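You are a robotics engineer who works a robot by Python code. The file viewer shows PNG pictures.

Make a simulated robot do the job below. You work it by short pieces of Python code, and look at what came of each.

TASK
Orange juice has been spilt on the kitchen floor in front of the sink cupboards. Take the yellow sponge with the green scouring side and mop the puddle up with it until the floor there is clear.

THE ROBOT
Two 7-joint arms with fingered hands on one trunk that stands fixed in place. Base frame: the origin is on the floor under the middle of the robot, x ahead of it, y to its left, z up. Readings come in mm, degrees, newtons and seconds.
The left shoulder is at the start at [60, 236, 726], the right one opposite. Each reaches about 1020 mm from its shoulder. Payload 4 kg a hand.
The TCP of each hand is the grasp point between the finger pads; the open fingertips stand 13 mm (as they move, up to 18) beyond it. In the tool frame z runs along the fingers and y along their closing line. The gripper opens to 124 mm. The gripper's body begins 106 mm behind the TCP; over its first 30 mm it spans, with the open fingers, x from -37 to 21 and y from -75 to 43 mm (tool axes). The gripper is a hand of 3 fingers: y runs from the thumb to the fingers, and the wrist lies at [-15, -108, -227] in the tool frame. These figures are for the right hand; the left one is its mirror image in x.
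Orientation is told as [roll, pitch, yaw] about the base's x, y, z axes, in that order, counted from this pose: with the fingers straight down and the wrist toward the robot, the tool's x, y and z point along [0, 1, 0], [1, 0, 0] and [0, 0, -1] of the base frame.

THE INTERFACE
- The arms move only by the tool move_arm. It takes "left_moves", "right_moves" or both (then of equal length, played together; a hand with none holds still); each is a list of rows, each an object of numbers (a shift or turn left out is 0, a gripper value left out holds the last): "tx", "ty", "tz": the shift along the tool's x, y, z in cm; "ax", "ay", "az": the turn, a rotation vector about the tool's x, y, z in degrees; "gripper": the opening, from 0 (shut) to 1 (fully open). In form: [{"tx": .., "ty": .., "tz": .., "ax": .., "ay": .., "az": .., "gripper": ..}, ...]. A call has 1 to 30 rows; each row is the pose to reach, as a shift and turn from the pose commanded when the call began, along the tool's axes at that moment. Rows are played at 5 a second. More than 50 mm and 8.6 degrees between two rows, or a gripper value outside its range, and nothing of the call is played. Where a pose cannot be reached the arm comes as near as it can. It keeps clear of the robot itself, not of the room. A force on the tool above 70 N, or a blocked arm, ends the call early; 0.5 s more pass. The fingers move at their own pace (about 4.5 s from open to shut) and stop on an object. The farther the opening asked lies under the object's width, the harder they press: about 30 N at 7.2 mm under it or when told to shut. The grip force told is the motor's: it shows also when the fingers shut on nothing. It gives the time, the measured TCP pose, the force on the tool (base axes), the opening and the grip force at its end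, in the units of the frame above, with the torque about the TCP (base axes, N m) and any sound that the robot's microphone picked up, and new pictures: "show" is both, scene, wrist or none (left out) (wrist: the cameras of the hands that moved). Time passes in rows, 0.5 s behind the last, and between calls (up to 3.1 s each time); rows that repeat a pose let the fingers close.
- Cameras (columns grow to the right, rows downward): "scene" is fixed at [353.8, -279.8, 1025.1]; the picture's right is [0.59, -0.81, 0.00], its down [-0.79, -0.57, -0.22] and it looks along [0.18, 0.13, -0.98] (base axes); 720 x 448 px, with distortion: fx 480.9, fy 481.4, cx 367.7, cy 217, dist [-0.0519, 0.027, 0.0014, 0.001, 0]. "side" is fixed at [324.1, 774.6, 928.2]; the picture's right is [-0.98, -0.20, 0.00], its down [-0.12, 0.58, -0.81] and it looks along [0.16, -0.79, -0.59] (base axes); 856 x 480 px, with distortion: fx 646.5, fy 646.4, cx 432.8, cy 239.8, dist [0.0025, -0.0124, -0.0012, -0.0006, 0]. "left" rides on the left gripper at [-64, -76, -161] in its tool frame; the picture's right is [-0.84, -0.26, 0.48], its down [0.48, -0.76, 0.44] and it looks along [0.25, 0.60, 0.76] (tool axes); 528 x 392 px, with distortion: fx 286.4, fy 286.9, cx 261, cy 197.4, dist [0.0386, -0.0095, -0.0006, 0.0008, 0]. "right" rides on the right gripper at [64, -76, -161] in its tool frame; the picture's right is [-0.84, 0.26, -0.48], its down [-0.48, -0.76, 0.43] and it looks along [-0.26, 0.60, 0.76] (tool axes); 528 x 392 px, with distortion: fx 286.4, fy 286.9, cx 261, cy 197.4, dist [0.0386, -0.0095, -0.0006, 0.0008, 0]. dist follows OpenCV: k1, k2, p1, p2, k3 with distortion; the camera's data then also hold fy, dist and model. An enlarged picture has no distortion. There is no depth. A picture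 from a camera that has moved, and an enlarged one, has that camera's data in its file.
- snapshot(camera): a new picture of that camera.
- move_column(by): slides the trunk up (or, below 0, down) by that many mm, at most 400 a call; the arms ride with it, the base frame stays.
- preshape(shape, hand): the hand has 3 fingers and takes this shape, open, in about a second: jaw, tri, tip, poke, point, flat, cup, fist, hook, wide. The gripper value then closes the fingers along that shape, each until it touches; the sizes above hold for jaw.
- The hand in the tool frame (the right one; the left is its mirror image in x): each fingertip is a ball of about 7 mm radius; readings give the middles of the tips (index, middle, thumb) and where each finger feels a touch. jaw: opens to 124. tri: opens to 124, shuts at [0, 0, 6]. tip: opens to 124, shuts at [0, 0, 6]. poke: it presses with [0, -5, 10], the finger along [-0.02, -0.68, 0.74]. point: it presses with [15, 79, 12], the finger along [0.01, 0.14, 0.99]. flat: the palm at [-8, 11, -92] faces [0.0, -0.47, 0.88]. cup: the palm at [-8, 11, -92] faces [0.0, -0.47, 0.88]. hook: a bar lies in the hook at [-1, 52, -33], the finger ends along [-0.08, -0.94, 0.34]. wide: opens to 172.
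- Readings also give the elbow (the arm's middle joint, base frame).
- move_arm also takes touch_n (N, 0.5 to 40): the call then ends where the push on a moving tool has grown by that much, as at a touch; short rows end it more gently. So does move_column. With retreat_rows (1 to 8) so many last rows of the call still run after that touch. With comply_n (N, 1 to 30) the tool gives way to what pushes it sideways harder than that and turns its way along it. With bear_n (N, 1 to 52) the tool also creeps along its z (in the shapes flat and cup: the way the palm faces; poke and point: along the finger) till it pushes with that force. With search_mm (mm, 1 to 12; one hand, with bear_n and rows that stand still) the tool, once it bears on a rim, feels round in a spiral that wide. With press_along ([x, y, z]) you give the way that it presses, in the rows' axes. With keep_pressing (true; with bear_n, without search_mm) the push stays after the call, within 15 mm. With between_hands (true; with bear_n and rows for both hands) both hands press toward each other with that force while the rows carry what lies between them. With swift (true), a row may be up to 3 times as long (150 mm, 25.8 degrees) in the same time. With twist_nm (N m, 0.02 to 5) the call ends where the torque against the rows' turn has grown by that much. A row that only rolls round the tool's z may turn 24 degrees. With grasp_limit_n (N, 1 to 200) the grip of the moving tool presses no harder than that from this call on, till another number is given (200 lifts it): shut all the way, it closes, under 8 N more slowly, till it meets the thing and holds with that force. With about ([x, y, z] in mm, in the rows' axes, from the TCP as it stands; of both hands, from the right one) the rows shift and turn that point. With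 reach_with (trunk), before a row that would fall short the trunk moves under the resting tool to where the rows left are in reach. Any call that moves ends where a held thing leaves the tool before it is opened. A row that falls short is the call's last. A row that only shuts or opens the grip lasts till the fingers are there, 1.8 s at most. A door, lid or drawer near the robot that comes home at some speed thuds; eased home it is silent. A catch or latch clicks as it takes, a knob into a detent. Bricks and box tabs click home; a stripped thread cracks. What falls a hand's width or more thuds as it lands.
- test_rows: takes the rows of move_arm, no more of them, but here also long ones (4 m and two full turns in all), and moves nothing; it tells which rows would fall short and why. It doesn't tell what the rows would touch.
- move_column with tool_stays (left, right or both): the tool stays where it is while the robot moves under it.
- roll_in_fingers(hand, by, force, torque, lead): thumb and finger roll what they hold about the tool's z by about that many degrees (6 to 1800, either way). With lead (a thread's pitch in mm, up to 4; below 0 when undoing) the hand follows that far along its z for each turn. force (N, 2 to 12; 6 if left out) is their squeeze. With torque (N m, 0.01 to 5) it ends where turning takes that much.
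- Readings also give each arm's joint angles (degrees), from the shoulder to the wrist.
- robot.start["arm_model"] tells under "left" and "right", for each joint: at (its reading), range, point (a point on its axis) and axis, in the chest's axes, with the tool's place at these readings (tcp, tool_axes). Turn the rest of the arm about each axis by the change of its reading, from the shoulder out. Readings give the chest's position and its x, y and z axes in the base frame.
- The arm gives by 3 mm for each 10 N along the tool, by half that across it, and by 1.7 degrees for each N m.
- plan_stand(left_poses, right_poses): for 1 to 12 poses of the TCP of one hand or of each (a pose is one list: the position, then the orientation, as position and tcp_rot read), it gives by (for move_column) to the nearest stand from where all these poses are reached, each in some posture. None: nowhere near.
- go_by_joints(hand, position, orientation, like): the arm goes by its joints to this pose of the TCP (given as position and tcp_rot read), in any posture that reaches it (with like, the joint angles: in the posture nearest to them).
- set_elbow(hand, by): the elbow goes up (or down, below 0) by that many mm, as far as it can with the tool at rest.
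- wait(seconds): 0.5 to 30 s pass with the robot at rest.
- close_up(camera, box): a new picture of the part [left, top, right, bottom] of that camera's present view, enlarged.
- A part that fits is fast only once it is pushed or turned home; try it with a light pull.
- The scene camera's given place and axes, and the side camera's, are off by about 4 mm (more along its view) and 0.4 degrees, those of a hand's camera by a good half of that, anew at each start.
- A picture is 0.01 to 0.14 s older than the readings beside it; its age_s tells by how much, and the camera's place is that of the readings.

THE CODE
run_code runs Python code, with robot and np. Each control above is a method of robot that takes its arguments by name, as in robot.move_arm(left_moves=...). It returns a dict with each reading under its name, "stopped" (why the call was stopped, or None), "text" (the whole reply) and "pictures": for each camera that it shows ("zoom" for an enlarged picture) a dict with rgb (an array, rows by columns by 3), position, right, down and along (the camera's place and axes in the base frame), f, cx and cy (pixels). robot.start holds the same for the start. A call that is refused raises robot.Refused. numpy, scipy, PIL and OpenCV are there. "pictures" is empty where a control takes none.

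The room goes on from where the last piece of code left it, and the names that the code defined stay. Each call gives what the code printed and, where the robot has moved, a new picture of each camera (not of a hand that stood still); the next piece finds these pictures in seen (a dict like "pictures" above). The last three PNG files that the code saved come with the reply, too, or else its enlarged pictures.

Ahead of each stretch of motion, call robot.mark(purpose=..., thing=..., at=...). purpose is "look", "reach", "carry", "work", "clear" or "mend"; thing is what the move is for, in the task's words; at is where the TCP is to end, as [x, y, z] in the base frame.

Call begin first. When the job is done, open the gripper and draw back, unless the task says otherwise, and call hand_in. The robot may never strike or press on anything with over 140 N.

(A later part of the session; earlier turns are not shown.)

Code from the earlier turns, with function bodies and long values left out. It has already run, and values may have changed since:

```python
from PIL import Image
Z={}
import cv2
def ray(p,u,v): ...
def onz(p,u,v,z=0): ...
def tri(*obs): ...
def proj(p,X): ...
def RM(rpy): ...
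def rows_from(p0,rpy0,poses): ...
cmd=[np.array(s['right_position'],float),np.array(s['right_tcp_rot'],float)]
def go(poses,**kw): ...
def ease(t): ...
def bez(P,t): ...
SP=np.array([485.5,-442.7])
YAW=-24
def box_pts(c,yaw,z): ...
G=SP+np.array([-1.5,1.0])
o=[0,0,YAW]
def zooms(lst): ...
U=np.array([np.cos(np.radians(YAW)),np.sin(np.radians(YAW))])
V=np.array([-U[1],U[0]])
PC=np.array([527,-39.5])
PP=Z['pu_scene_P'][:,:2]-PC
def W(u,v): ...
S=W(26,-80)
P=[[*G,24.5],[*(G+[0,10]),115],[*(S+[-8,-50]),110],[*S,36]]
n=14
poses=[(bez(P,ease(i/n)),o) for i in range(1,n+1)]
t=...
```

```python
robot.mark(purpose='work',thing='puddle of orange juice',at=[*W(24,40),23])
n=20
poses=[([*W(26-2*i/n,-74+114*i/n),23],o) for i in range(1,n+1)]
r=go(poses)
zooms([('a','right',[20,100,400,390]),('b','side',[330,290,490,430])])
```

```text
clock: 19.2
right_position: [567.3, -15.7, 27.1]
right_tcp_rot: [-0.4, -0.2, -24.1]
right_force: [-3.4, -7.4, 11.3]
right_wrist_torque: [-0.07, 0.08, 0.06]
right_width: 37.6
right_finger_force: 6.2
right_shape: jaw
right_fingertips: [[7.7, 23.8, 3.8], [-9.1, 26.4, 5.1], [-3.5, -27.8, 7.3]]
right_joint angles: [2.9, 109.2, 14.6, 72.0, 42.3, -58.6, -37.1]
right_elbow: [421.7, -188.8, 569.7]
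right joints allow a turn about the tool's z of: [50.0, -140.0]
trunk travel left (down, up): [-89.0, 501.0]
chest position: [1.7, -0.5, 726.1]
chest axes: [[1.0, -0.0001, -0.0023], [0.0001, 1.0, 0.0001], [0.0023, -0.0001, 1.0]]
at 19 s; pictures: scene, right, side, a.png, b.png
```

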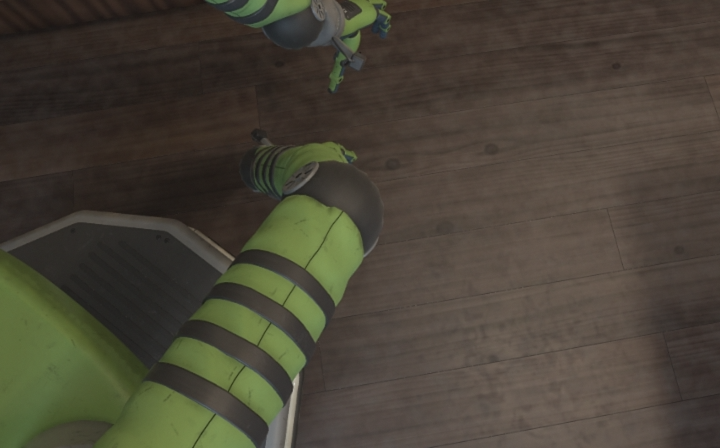

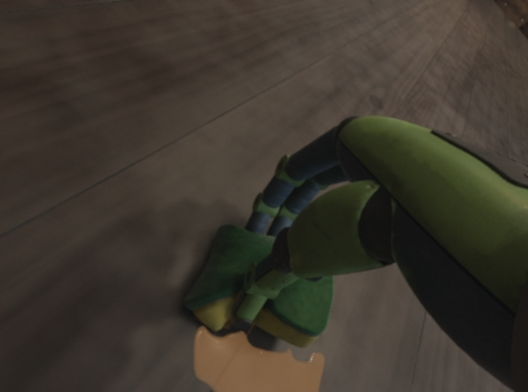

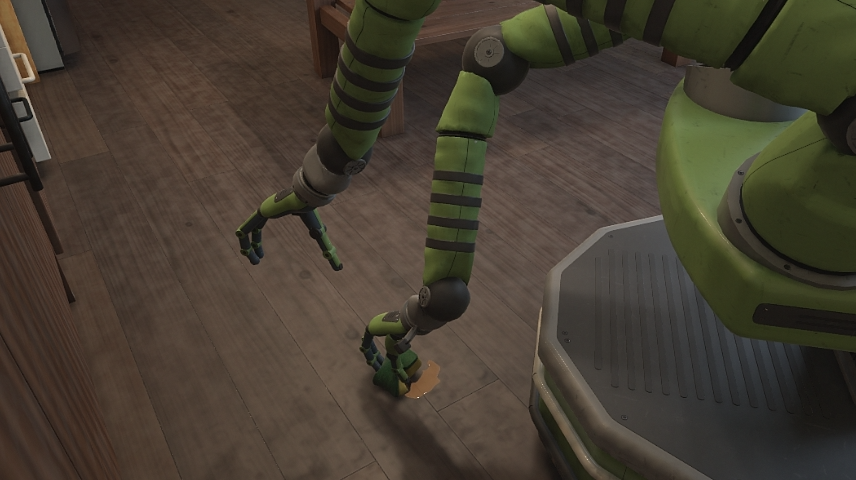

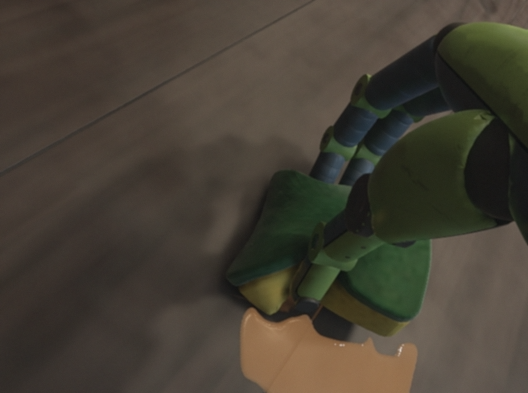

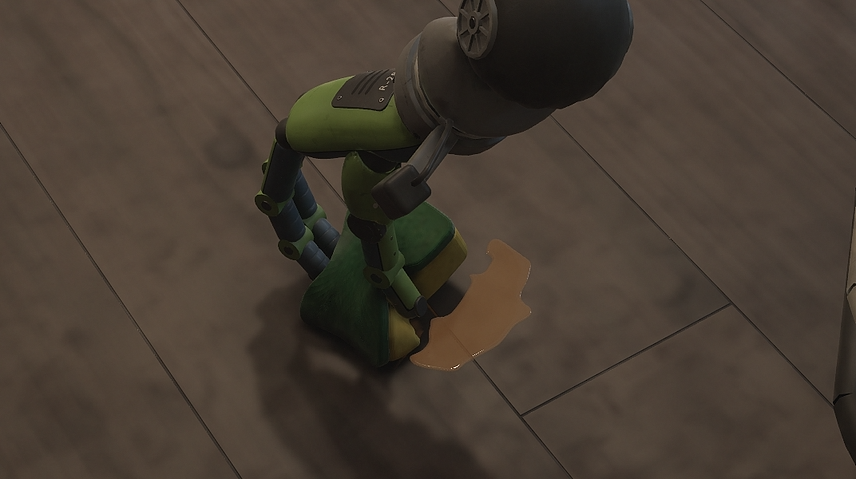

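```python
def puddle(p,thr=55):
    im=p['rgb'].astype(int); m=(((im[...,0]-im[...,2])>thr)&((im[...,0]-im[...,1])>25)).astype(np.uint8)
    for cn in cv2.findContours(m,cv2.RETR_EXTERNAL,cv2.CHAIN_APPROX_NONE)[0]:
        if cv2.contourArea(cn)<6: continue
        P=np.array([onz(p,u,v,1) for u,v in cn[:,0]])[:,:2]-PC
        print('u %.0f..%.0f v %.0f..%.0f area %.0f'%((P@U).min(),(P@U).max(),(P@V).min(),(P@V).max(),cv2.contourArea(P.astype(np.float32))))
puddle(Z['b'])
robot.mark(purpose='work',thing='puddle of orange juice',at=[*W(22,15),28])
poses=[([*W(24,36),25],o),([*W(24,30),27],o),([*W(24,24),28],o),([*W(23,19),28],o),([*W(22,15),28],o)]
r=go(poses)
zooms([('a','right',[20,100,400,390]),('b','side',[330,290,490,430])])
```

```text
u -31..-28 v 33..36 area 2
u -34..-30 v 29..31 area 4
u -25..-22 v 26..31 area 4
u -24..-14 v 18..34 area 45
u -41..-23 v 5..26 area 70
u -24..-20 v -2..0 area 4
u -34..-32 v -20..-16 area 5
u -42..-21 v -17..4 area 100
u -24..-20 v -15..-9 area 5
u -30..-26 v -23..-17 area 5
u -25..-21 v -23..-18 area 3
u -26..-18 v -31..-23 area 10
u -25..-18 v -37..-34 area 8
clock: 21.0
right_position: [554.5, -36.6, 30.0]
right_tcp_rot: [-0.2, -0.1, -24.1]
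right_force: [-1.1, -2.6, 3.5]
right_wrist_torque: [-0.04, 0.0, -0.03]
right_width: 38.8
right_finger_force: 5.9
right_shape: jaw
right_fingertips: [[7.3, 24.3, 5.4], [-9.1, 26.4, 5.1], [-2.3, -29.1, 6.9]]
right_joint angles: [5.4, 107.5, 13.7, 76.8, 39.1, -60.1, -34.5]
right_elbow: [426.9, -204.5, 573.0]
right joints allow a turn about the tool's z of: [70.0, -160.0]
trunk travel left (down, up): [-89.0, 501.0]
chest position: [2.0, -0.5, 726.5]
chest axes: [[1.0, 0.0, -0.0026], [0.0, 1.0, 0.0002], [0.0026, -0.0002, 1.0]]
at 21 s; pictures: scene, right, side, a.png, b.png
```

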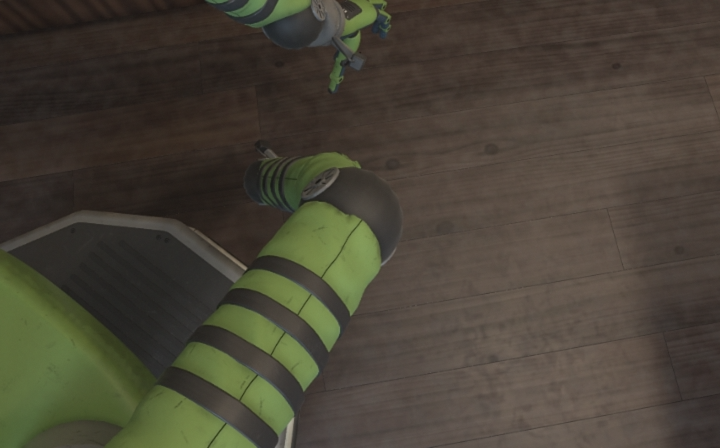

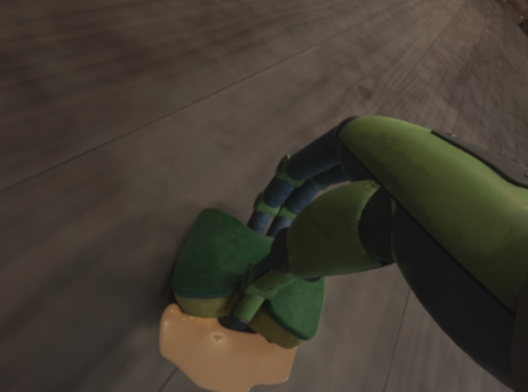

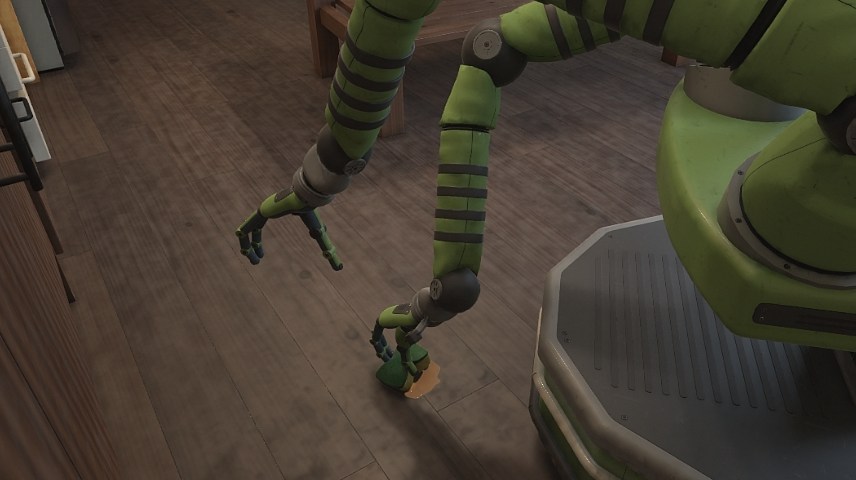

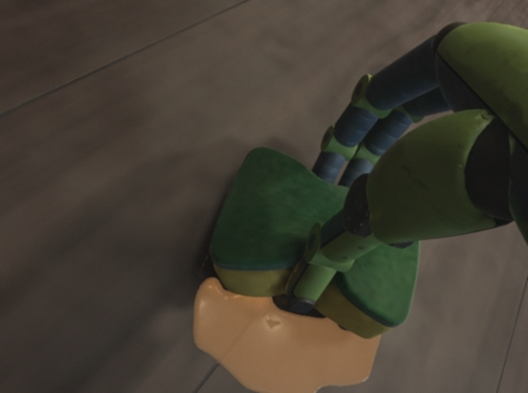

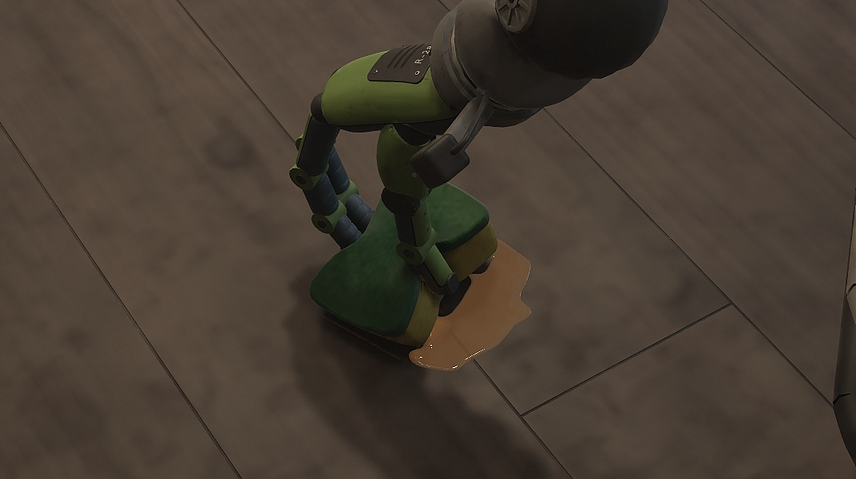

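```python
def uv(X): d=X[:2]-PC; return np.array([d@U,d@V])
for q in [(410,357),(425,368),(455,370),(480,354),(505,338),(531,312),(522,298),(531,262),(500,240),(470,278),(440,318)]:
    print(q,uv(onz(Z['b'],*q,1)))
for q in [(208,279),(194,335),(255,392),(365,380),(380,338),(290,315)]:
    print(q,uv(onz(Z['a'],*q,1)))
zooms([('c','side',[365,335,455,410])])
```

```text
(410, 357) [-15.1  48.6]
(425, 368) [-26.2  49.9]
(455, 370) [-40.   41.7]
(480, 354) [-44.4  25.1]
(505, 338) [-48.9   8.3]
(531, 312) [-49.8 -14.9]
(522, 298) [-40.  -20.2]
(531, 262) [-28.8 -44.8]
(500, 240) [ -4.9 -48.3]
(470, 278) [ -8.  -15.3]
(440, 318) [-11.9  17.5]
(208, 279) [-13.5  49.2]
(194, 335) [-35.8  44.9]
(255, 392) [-47.4  11.2]
(365, 380) [-28.2 -41.3]
(380, 338) [ -7.6 -45.8]
(290, 315) [-14.2   6.2]
at 21 s; pictures: c.png
```

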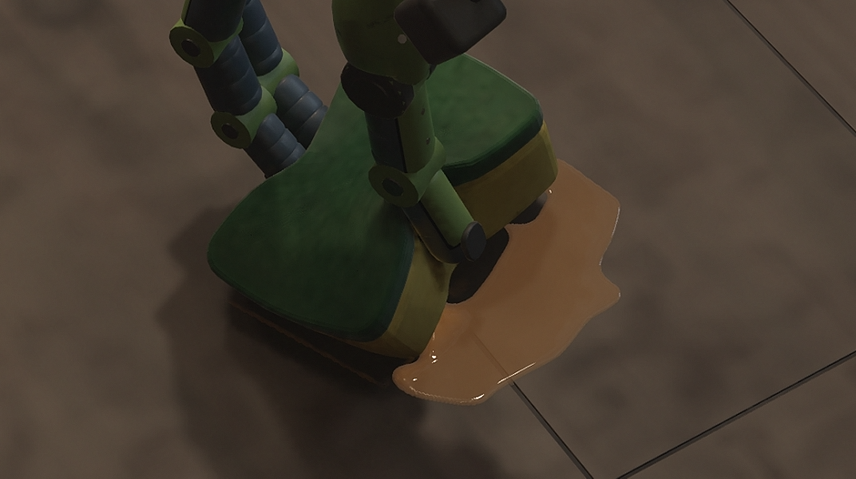

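```python
robot.mark(purpose='work',thing='puddle of orange juice',at=[*W(-25,-38),25])
hop=[(21,15,34),(14,22,41),(0,38,43),(-16,52,41),(-26,57,35),(-28,55,29),(-28,51,26)]
n=18
lane=[(-28+3*max(0,(i-10)/8),51-89*i/n,25) for i in range(1,n+1)]
poses=[([*W(u,v),z],o) for u,v,z in hop+lane]
t=robot.test_rows(right_moves=rows_from(cmd[0],cmd[1],poses))['text'];print(t)
if t.startswith('every'):
    r=go(poses)
    zooms([('a','right',[0,100,380,390]),('b','side',[350,300,490,420])])
```

```text
every row is in reach
right fingertips at the last pose, as now bent (base frame): [[514.0, -67.0, 20.0], [510.0, -84.0, 20.0], [464.0, -55.0, 18.0]]
clock: 26.7
right_position: [491.7, -61.6, 26.9]
right_tcp_rot: [0.1, 0.1, -24.1]
right_force: [0.8, 2.7, 3.2]
right_wrist_torque: [0.05, -0.03, 0.0]
right_width: 39.1
right_finger_force: 3.1
right_shape: jaw
right_fingertips: [[7.7, 26.1, 4.4], [-9.1, 26.4, 5.1], [1.4, -29.2, 7.6]]
right_joint angles: [7.3, 106.3, 9.9, 87.8, 33.6, -65.5, -24.9]
right_elbow: [430.2, -222.1, 573.4]
right joints allow a turn about the tool's z of: [300.0, -90.0]
trunk travel left (down, up): [-89.0, 501.0]
chest position: [2.0, -0.6, 726.5]
chest axes: [[1.0, 0.0, -0.0026], [0.0, 1.0, 0.0003], [0.0026, -0.0003, 1.0]]
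at 27 s; pictures: scene, right, side, a.png, b.png
```

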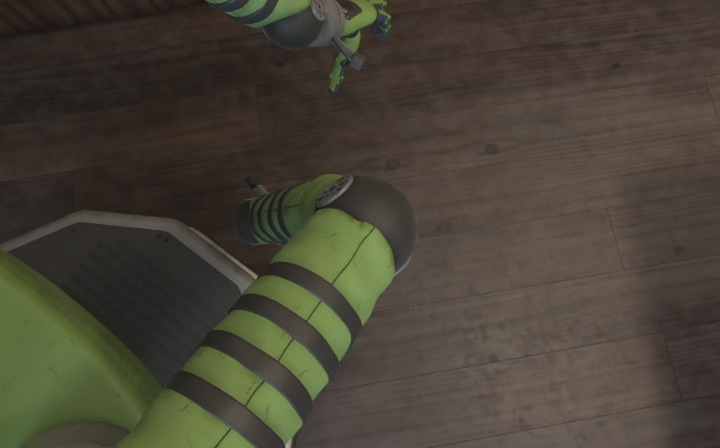

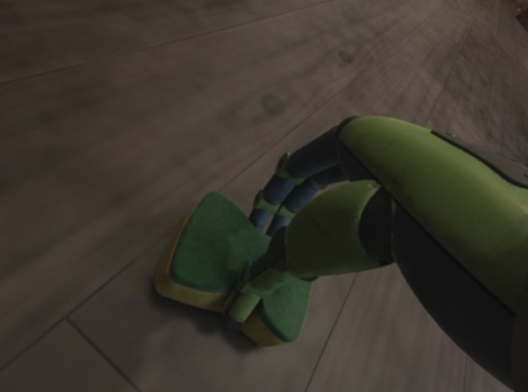

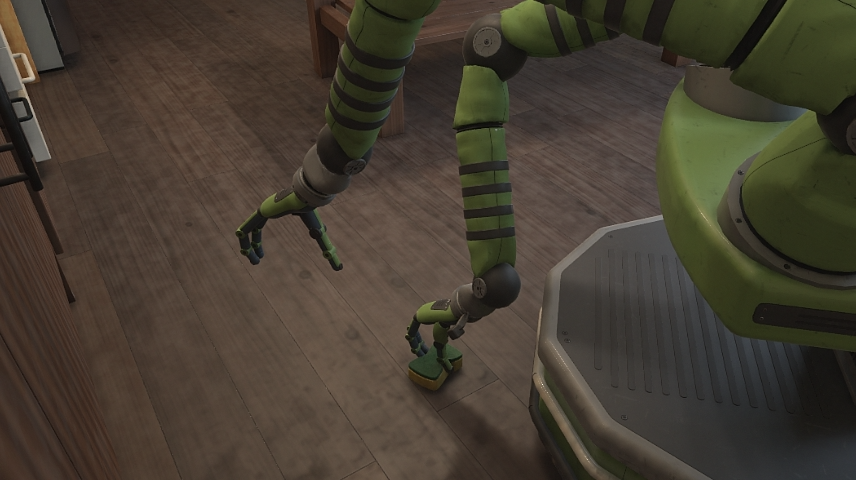

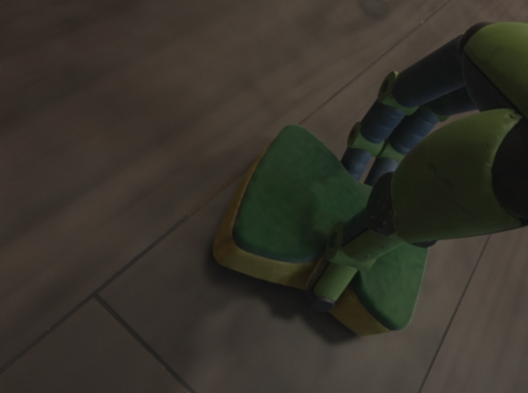

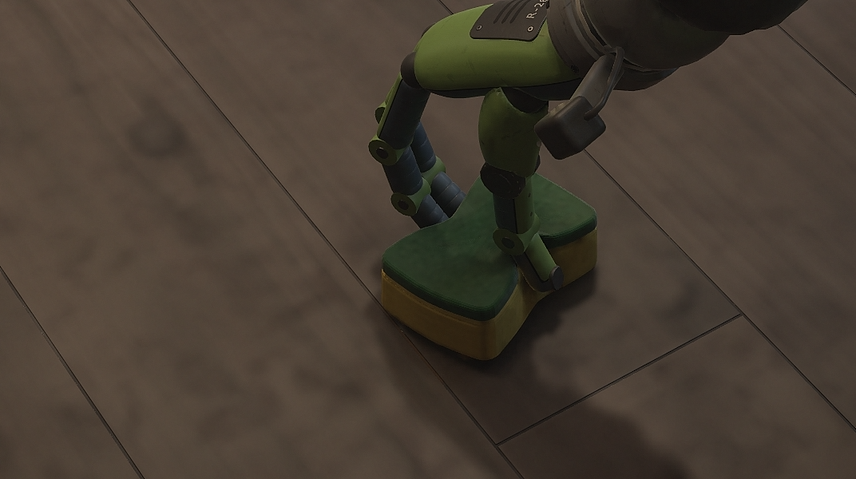

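```python
def zb(lst,g=1.9):
    for name,cam,box in lst:
        p=robot.close_up(camera=cam,box=box)['pictures']['zoom'];Z[name]=p
        Image.fromarray(np.clip(p['rgb']*g,0,255).astype(np.uint8)).save(name+'.png')
print(uv(onz(Z['b'],402,332)))
zb([('a','right',[60,170,260,350]),('b','side',[380,355,460,410]),('c','right',[200,200,400,390])])
```

```text
[-11.6  17.4]
at 27 s; pictures: a.png, b.png, c.png
```

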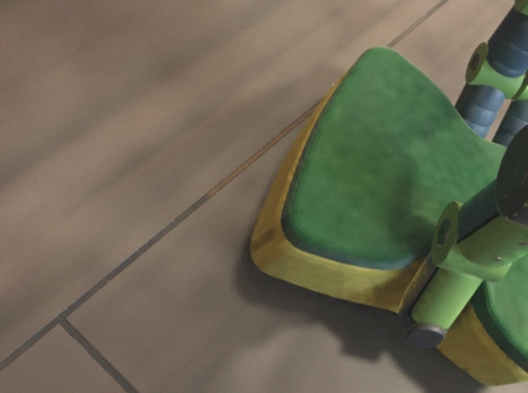

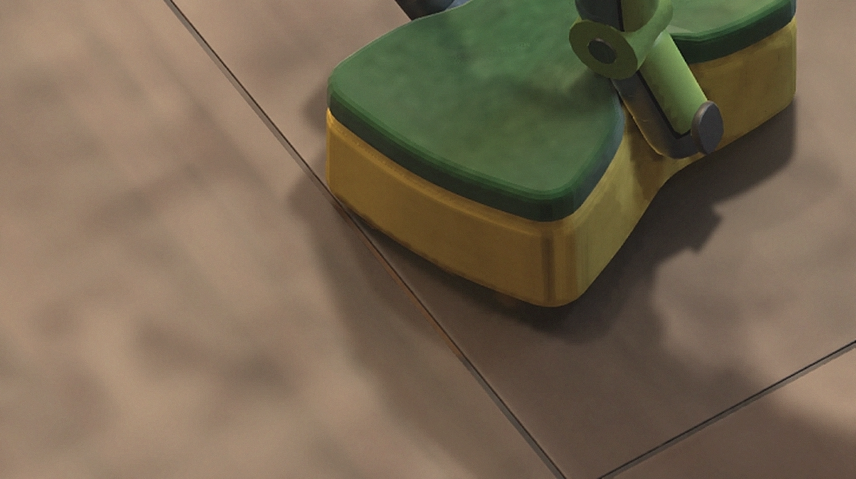

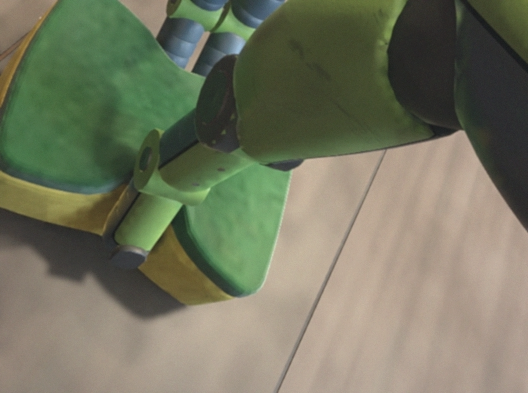

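```python
def chroma(lst):
    for name,cam,box in lst:
        ps=[robot.close_up(camera=cam,box=box)['pictures']['zoom'] for _ in range(2)];p=ps[0];Z[name]=p
        im=np.mean([q['rgb'].astype(float) for q in ps],0);f=cv2.GaussianBlur(im,(0,0),1.2)
        c=(f[...,0]-f[...,2])/(f.sum(2)+5);m=np.median(c)
        g=np.clip((c-m)*2500+100,0,255).astype(np.uint8);g=np.dstack([g]*3).copy()
        cv2.polylines(g,[np.array([proj(p,X) for X in Z['pu_scene_P'][::8]]).round().astype(np.int32)],True,(255,0,0),1)
        Image.fromarray(np.vstack([np.clip(im*1.9,0,255).astype(np.uint8),g])).save(name+'.png')
chroma([('a','right',[0,100,330,390]),('b','side',[360,335,470,415])])
```

```text
at 27 s; pictures: a.png, b.png
```

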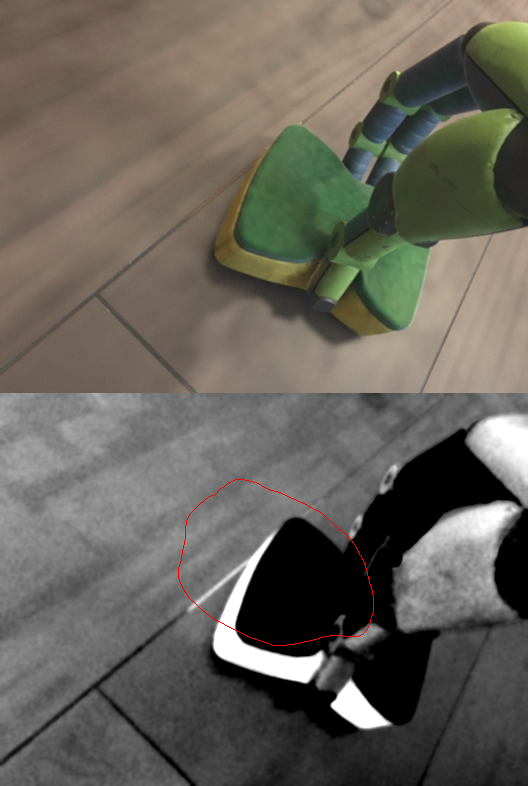

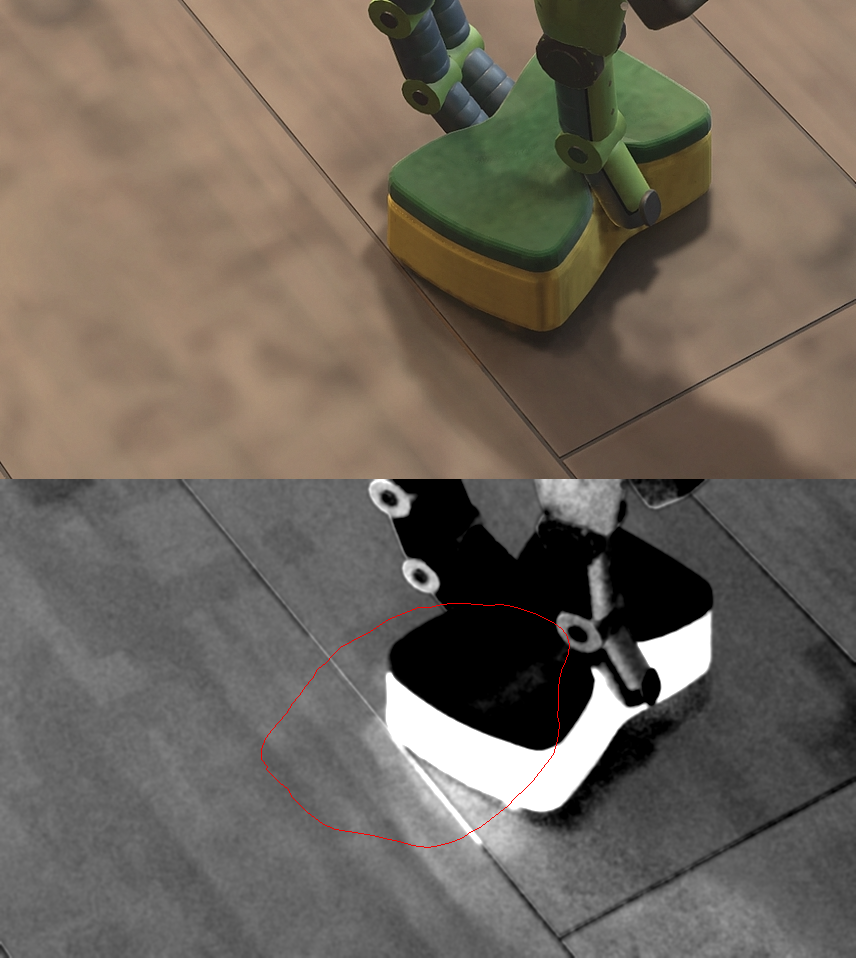

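```python
A=uv(onz(Z['b'],480,363));B=uv(onz(Z['b'],395,260));print(A,B)
d=(A-B)/np.linalg.norm(A-B)
st=B-15*d; en=A+8*d
P=[[-25,-38,25],[-18,-32,40],[*(st-12*d+[0,-10]),38],[*st,24]]
pts=[bez(P,i/6) for i in range(1,7)]
pts+=[[*(st+(en-st)*i/13),21.5] for i in range(1,14)]
e2=B+12*d
pts+=[[*(en+(e2-en)*i/9),21.5] for i in range(1,10)]
poses=[([*W(u,v),z],o) for u,v,z in pts]
t=robot.test_rows(right_moves=rows_from(cmd[0],cmd[1],poses))['text'];print(t,W(*en))
if t.startswith('every'):
    robot.mark(purpose='work',thing='puddle of orange juice',at=list(poses[-1][0]))
    r=go(poses)
    chroma([('a','right',[60,100,390,390]),('b','side',[360,335,470,415])])
```

```text
[-44.6  30.1] [ 1.5 12.3]
every row is in reach
right fingertips at the last pose, as now bent (base frame): [[553.0, -25.0, 16.0], [547.0, -40.0, 16.0], [500.0, -9.0, 13.0]] [492.8  11.8]
clock: 33.0
right_position: [525.5, -19.6, 24.3]
right_tcp_rot: [-0.1, 0.3, -24.1]
right_force: [-4.8, 3.6, 4.5]
right_wrist_torque: [0.05, 0.08, -0.02]
right_width: 38.5
right_finger_force: 6.4
right_shape: jaw
right_fingertips: [[8.1, 22.2, 3.8], [-9.2, 24.0, 4.3], [0.4, -29.4, 7.1]]
right_joint angles: [4.0, 109.1, 13.5, 78.4, 38.9, -62.0, -31.5]
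right_elbow: [423.1, -193.9, 564.5]
right joints allow a turn about the tool's z of: [70.0, -170.0]
trunk travel left (down, up): [-89.0, 501.0]
chest position: [2.0, -0.5, 726.6]
chest axes: [[1.0, 0.0, -0.0025], [0.0, 1.0, 0.0002], [0.0025, -0.0002, 1.0]]
at 33 s; pictures: scene, right, side, a.png, b.png
```

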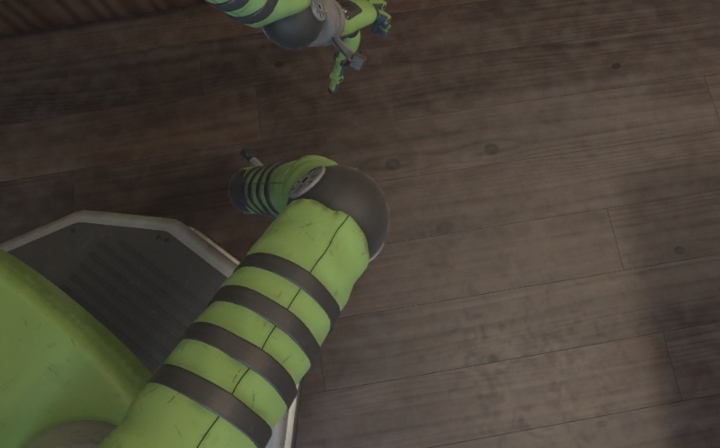

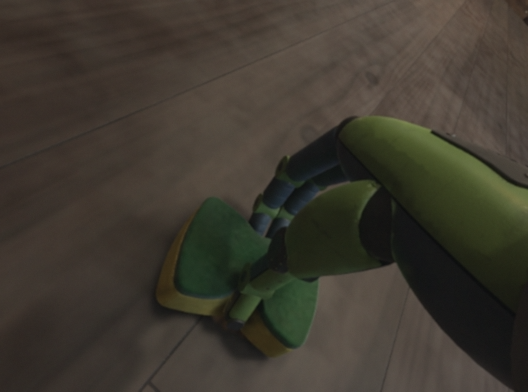

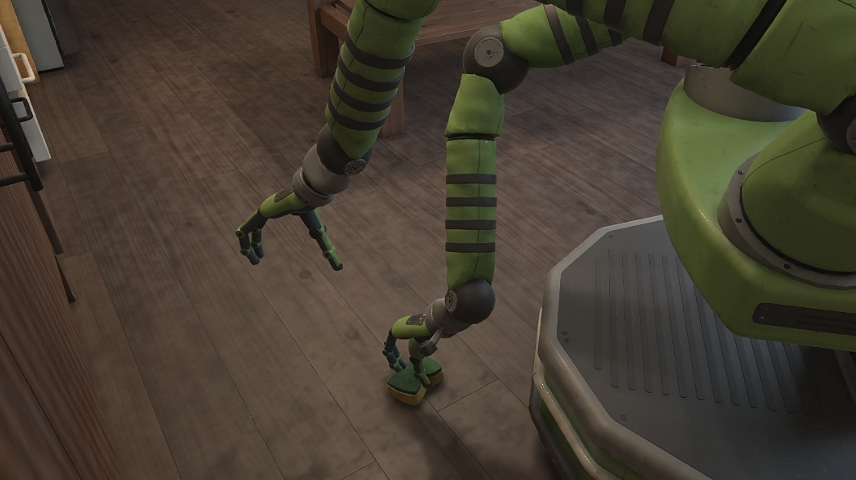

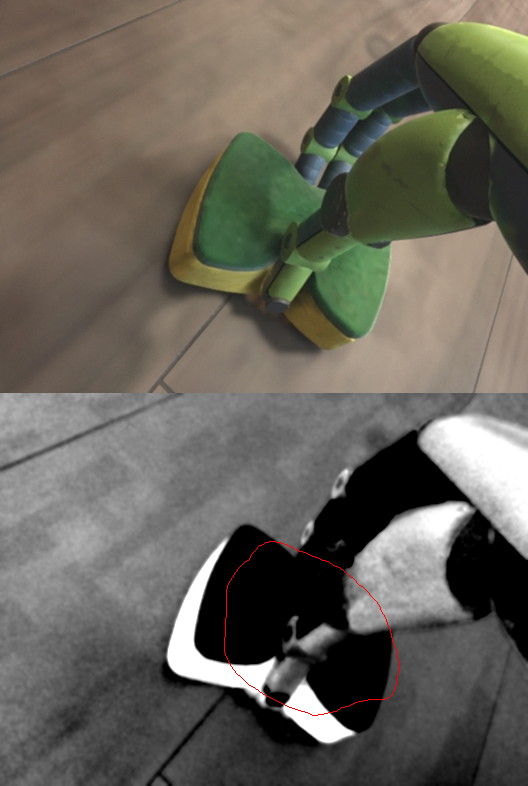

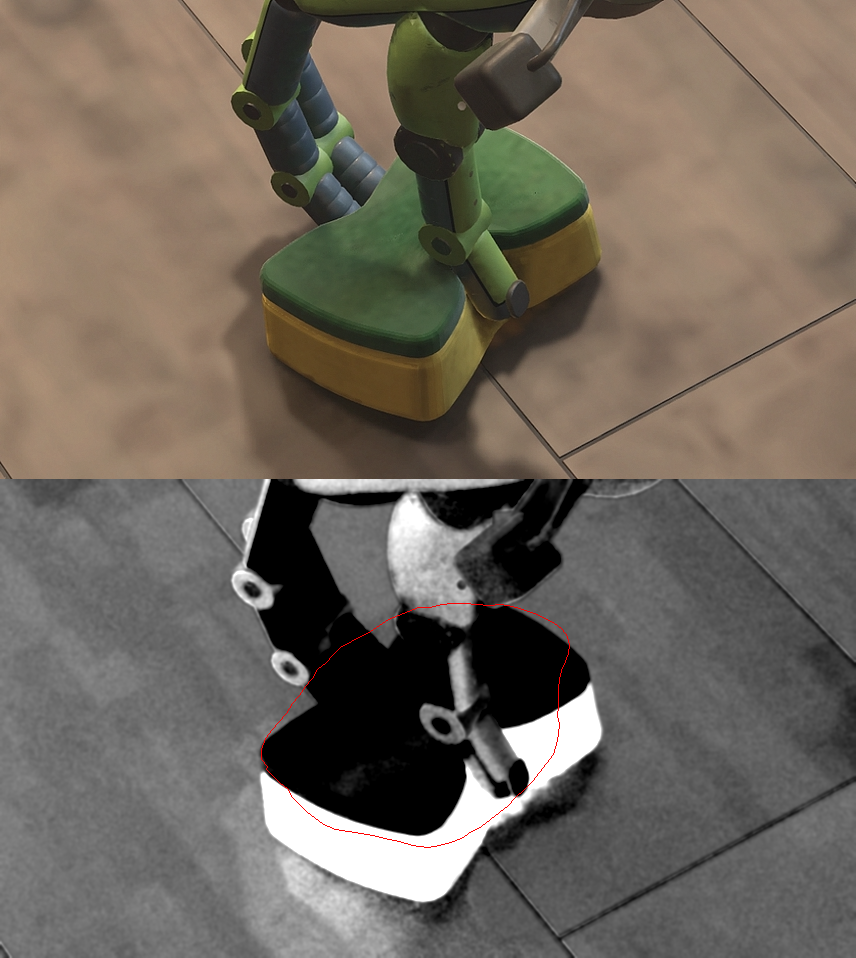

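```python
E=[512,-165,75]
P=[cmd[0].copy(),cmd[0]+[-2,0,45],[520,-90,75],E]
n=8
poses=[(bez(P,ease(i/n)),o) for i in range(1,n+1)]
robot.mark(purpose='carry',thing='yellow sponge',at=[*G,26])
r=go(poses)
chroma([('a','right',[0,150,260,390]),('b','side',[360,335,470,415]),('c','scene',[270,150,380,240])])
```

```text
clock: 35.2
right_position: [513.2, -165.4, 73.8]
right_tcp_rot: [-0.1, 0.1, -24.1]
right_force: [0.9, -0.6, -0.9]
right_wrist_torque: [0.0, -0.04, 0.01]
right_width: 38.6
right_finger_force: 1.1
right_shape: jaw
right_fingertips: [[8.6, 26.4, 5.1], [-7.5, 27.0, 4.7], [0.0, -28.7, 6.7]]
right_joint angles: [15.0, 93.7, 5.7, 99.3, 27.2, -62.6, -23.8]
right_elbow: [439.8, -306.4, 631.3]
right joints allow a turn about the tool's z of: [290.0, -90.0]
trunk travel left (down, up): [-89.0, 501.0]
chest position: [2.1, -0.8, 726.3]
chest axes: [[1.0, 0.0, -0.0028], [0.0, 1.0, 0.0006], [0.0028, -0.0006, 1.0]]
at 35 s; pictures: scene, right, side, a.png, b.png, c.png
```

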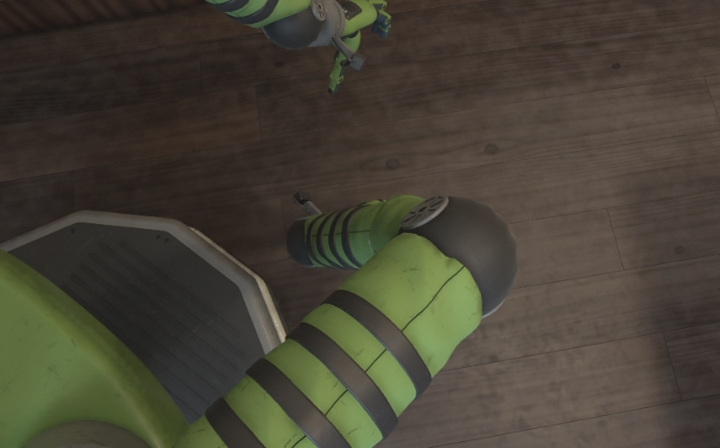

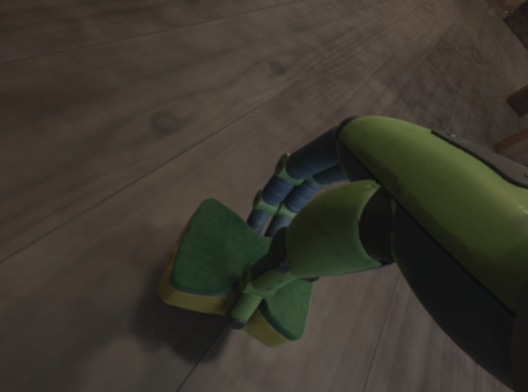

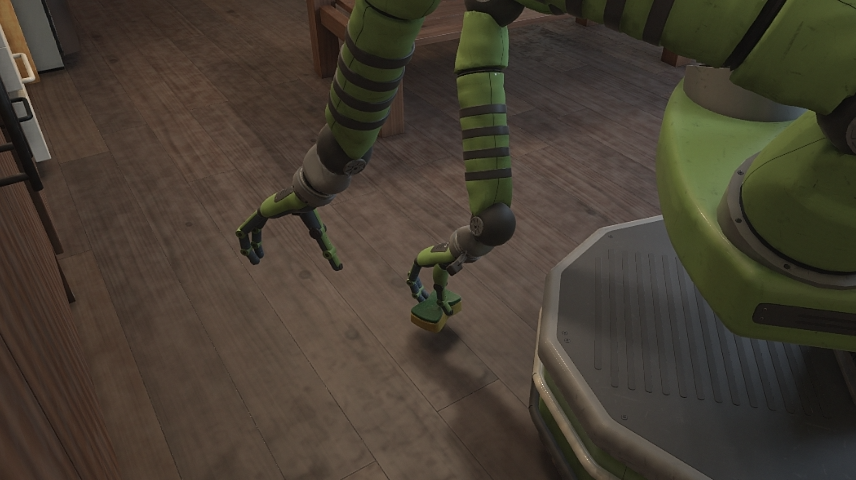

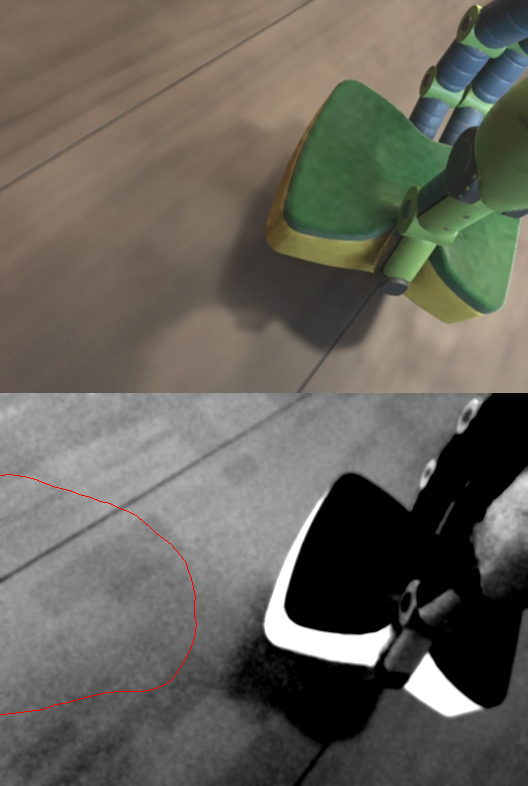

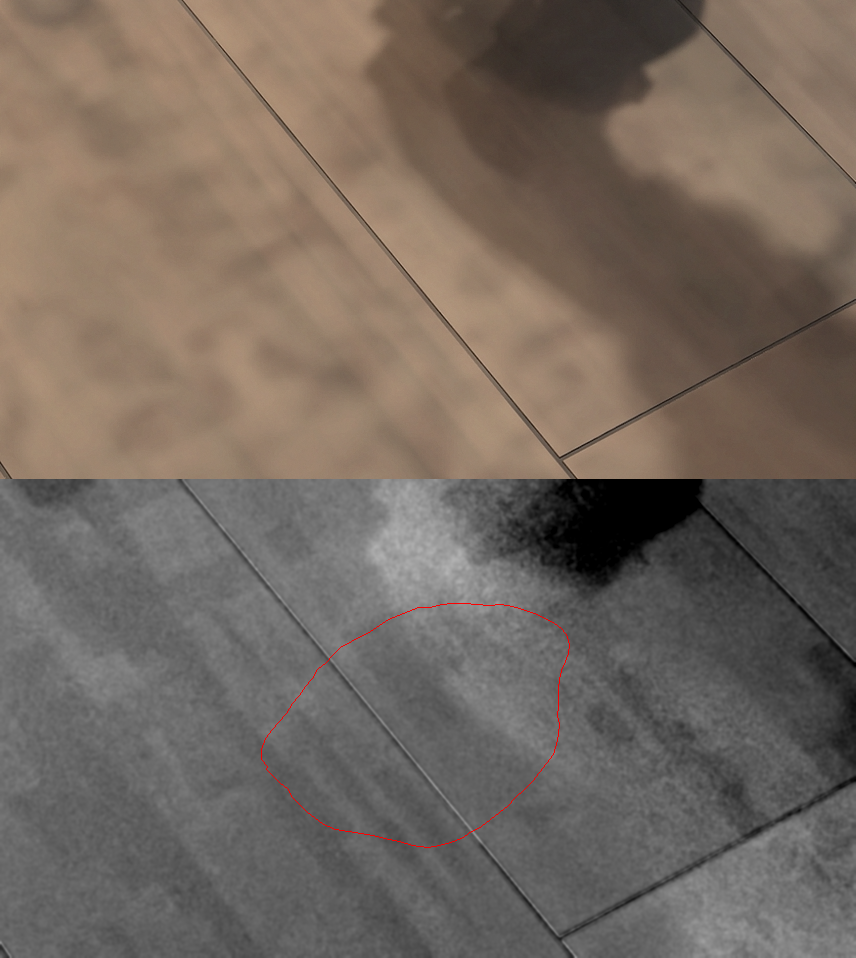

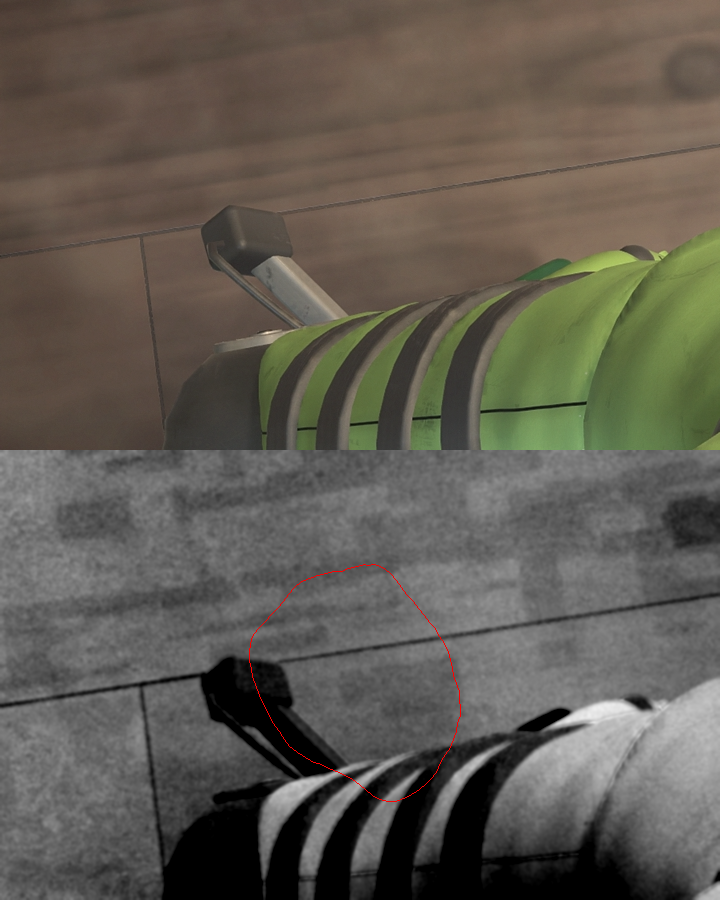

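```python
H=SP+np.array([-1.0,1.0])
P=[cmd[0].copy(),[505,-260,78],[*(H+[0,5]),90],[*H,25.5]]
n=13
poses=[(bez(P,ease(i/n)),o) for i in range(1,n+1)]
print(max(np.linalg.norm(a[0]-b[0]) for a,b in zip(poses[:-1],poses[1:])))
robot.mark(purpose='carry',thing='yellow sponge',at=[*H,25.5])
r=go(poses)
zooms([('a','right',[120,140,350,390]),('b','side',[420,195,520,275])])
```

```text
40.71230090231183
clock: 38.3
right_position: [485.0, -442.3, 29.8]
right_tcp_rot: [0.0, 0.1, -24.1]
right_force: [0.2, -0.2, 1.5]
right_wrist_torque: [0.01, 0.01, 0.0]
right_width: 38.7
right_finger_force: 1.4
right_shape: jaw
right_fingertips: [[8.6, 26.4, 5.1], [-7.5, 27.0, 4.7], [0.0, -28.7, 6.7]]
right_joint angles: [38.8, 86.3, -7.5, 91.2, -3.6, -45.9, -14.6]
right_elbow: [367.2, -472.3, 622.7]
right joints allow a turn about the tool's z of: [340.0, -330.0]
trunk travel left (down, up): [-89.0, 501.0]
chest position: [2.2, -1.3, 725.3]
chest axes: [[1.0, 0.0, -0.0025], [0.0, 1.0, 0.0012], [0.0025, -0.0012, 1.0]]
at 38 s; pictures: scene, right, side, a.png, b.png
```

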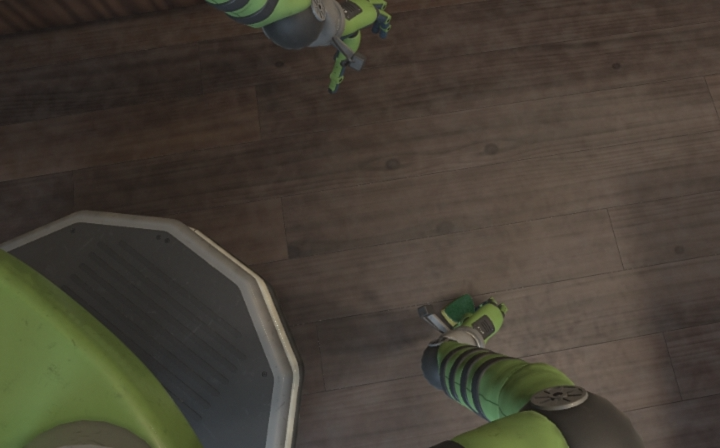

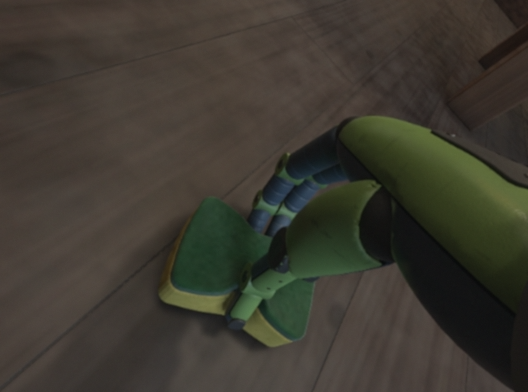

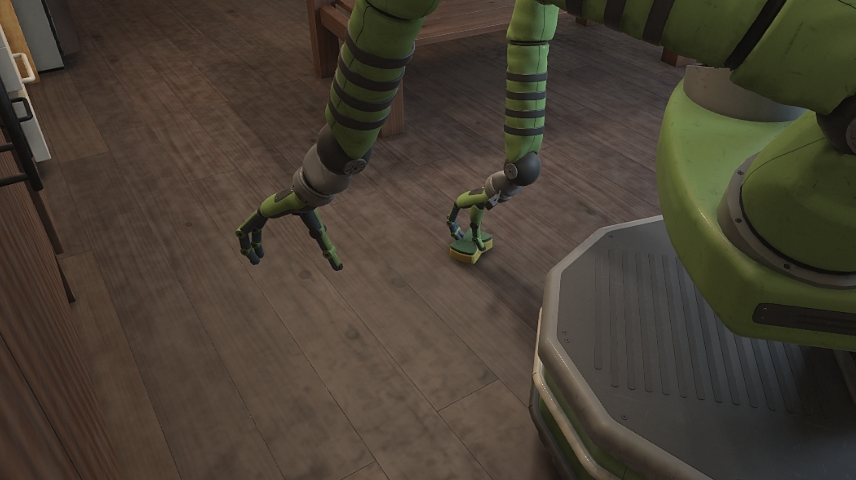

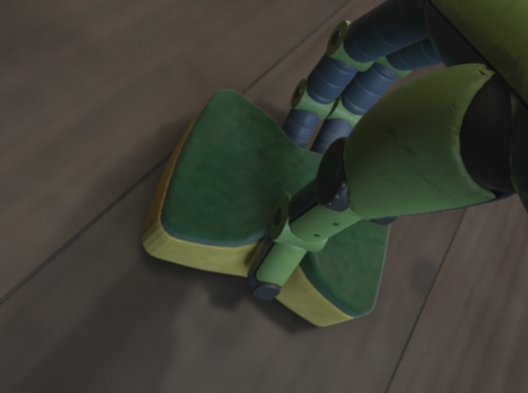

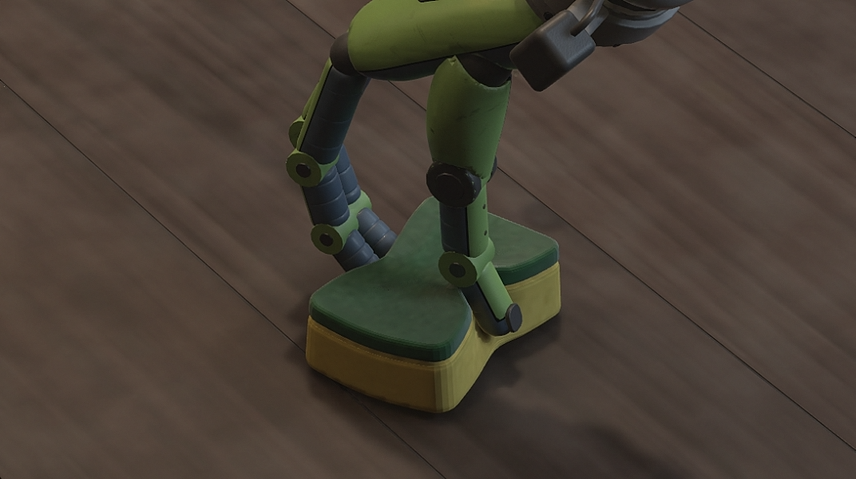

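```python
E=[475,-510,190]
robot.mark(purpose='clear',thing='yellow sponge',at=E)
r=go([([*H,25.5],o,0.75)])
if r['right_width']>80:
    P=[cmd[0].copy(),[*H,110],[480,-470,165],E]
    n=9
    r=go([(bez(P,ease(i/n)),o,1.0) for i in range(1,n+1)])
zb([('a','scene',[260,130,520,370]),('b','side',[340,215,540,430]),('c','scene',[270,150,380,240])],1.6)
```

```text
clock: 39.3
right_position: [483.4, -443.0, 28.4]
right_tcp_rot: [-0.1, 0.1, -24.1]
right_force: [-0.9, 0.6, -0.3]
right_mean force: [0.04, 0.13, 0.48]
right_wrist_torque: [-0.04, -0.01, -0.03]
right_width: 93.8
right_finger_force: 0.1
right_shape: jaw
right_fingertips: [[7.7, 53.8, 5.0], [-9.2, 53.9, 4.2], [-0.2, -56.3, 6.1]]
right_joint angles: [38.9, 86.4, -7.5, 91.1, -3.6, -46.0, -14.6]
right_elbow: [367.2, -472.3, 622.7]
right joints allow a turn about the tool's z of: [340.0, -330.0]
trunk travel left (down, up): [-89.0, 501.0]
chest position: [2.2, -1.3, 725.3]
chest axes: [[1.0, 0.0, -0.0026], [0.0, 1.0, 0.0013], [0.0026, -0.0013, 1.0]]
clock: 41.8
right_position: [475.3, -510.5, 190.8]
right_tcp_rot: [-0.1, 0.1, -24.1]
right_force: [0.3, 0.6, 0.0]
right_wrist_torque: [-0.01, 0.04, 0.01]
right_width: 119.0
right_finger_force: 0.1
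right_shape: jaw
right_fingertips: [[8.6, 68.9, 5.5], [-10.0, 69.2, 4.9], [-0.1, -68.9, 1.8]]
right_joint angles: [39.3, 61.4, -9.0, 111.4, -9.1, -41.6, -12.9]
right_elbow: [341.0, -510.9, 792.2]
right joints allow a turn about the tool's z of: [350.0, -40.0]
trunk travel left (down, up): [-89.0, 501.0]
chest position: [2.2, -1.4, 725.3]
chest axes: [[1.0, 0.0, -0.0025], [0.0, 1.0, 0.0014], [0.0025, -0.0014, 1.0]]
at 42 s; pictures: scene, right, side, a.png, b.png, c.png
```

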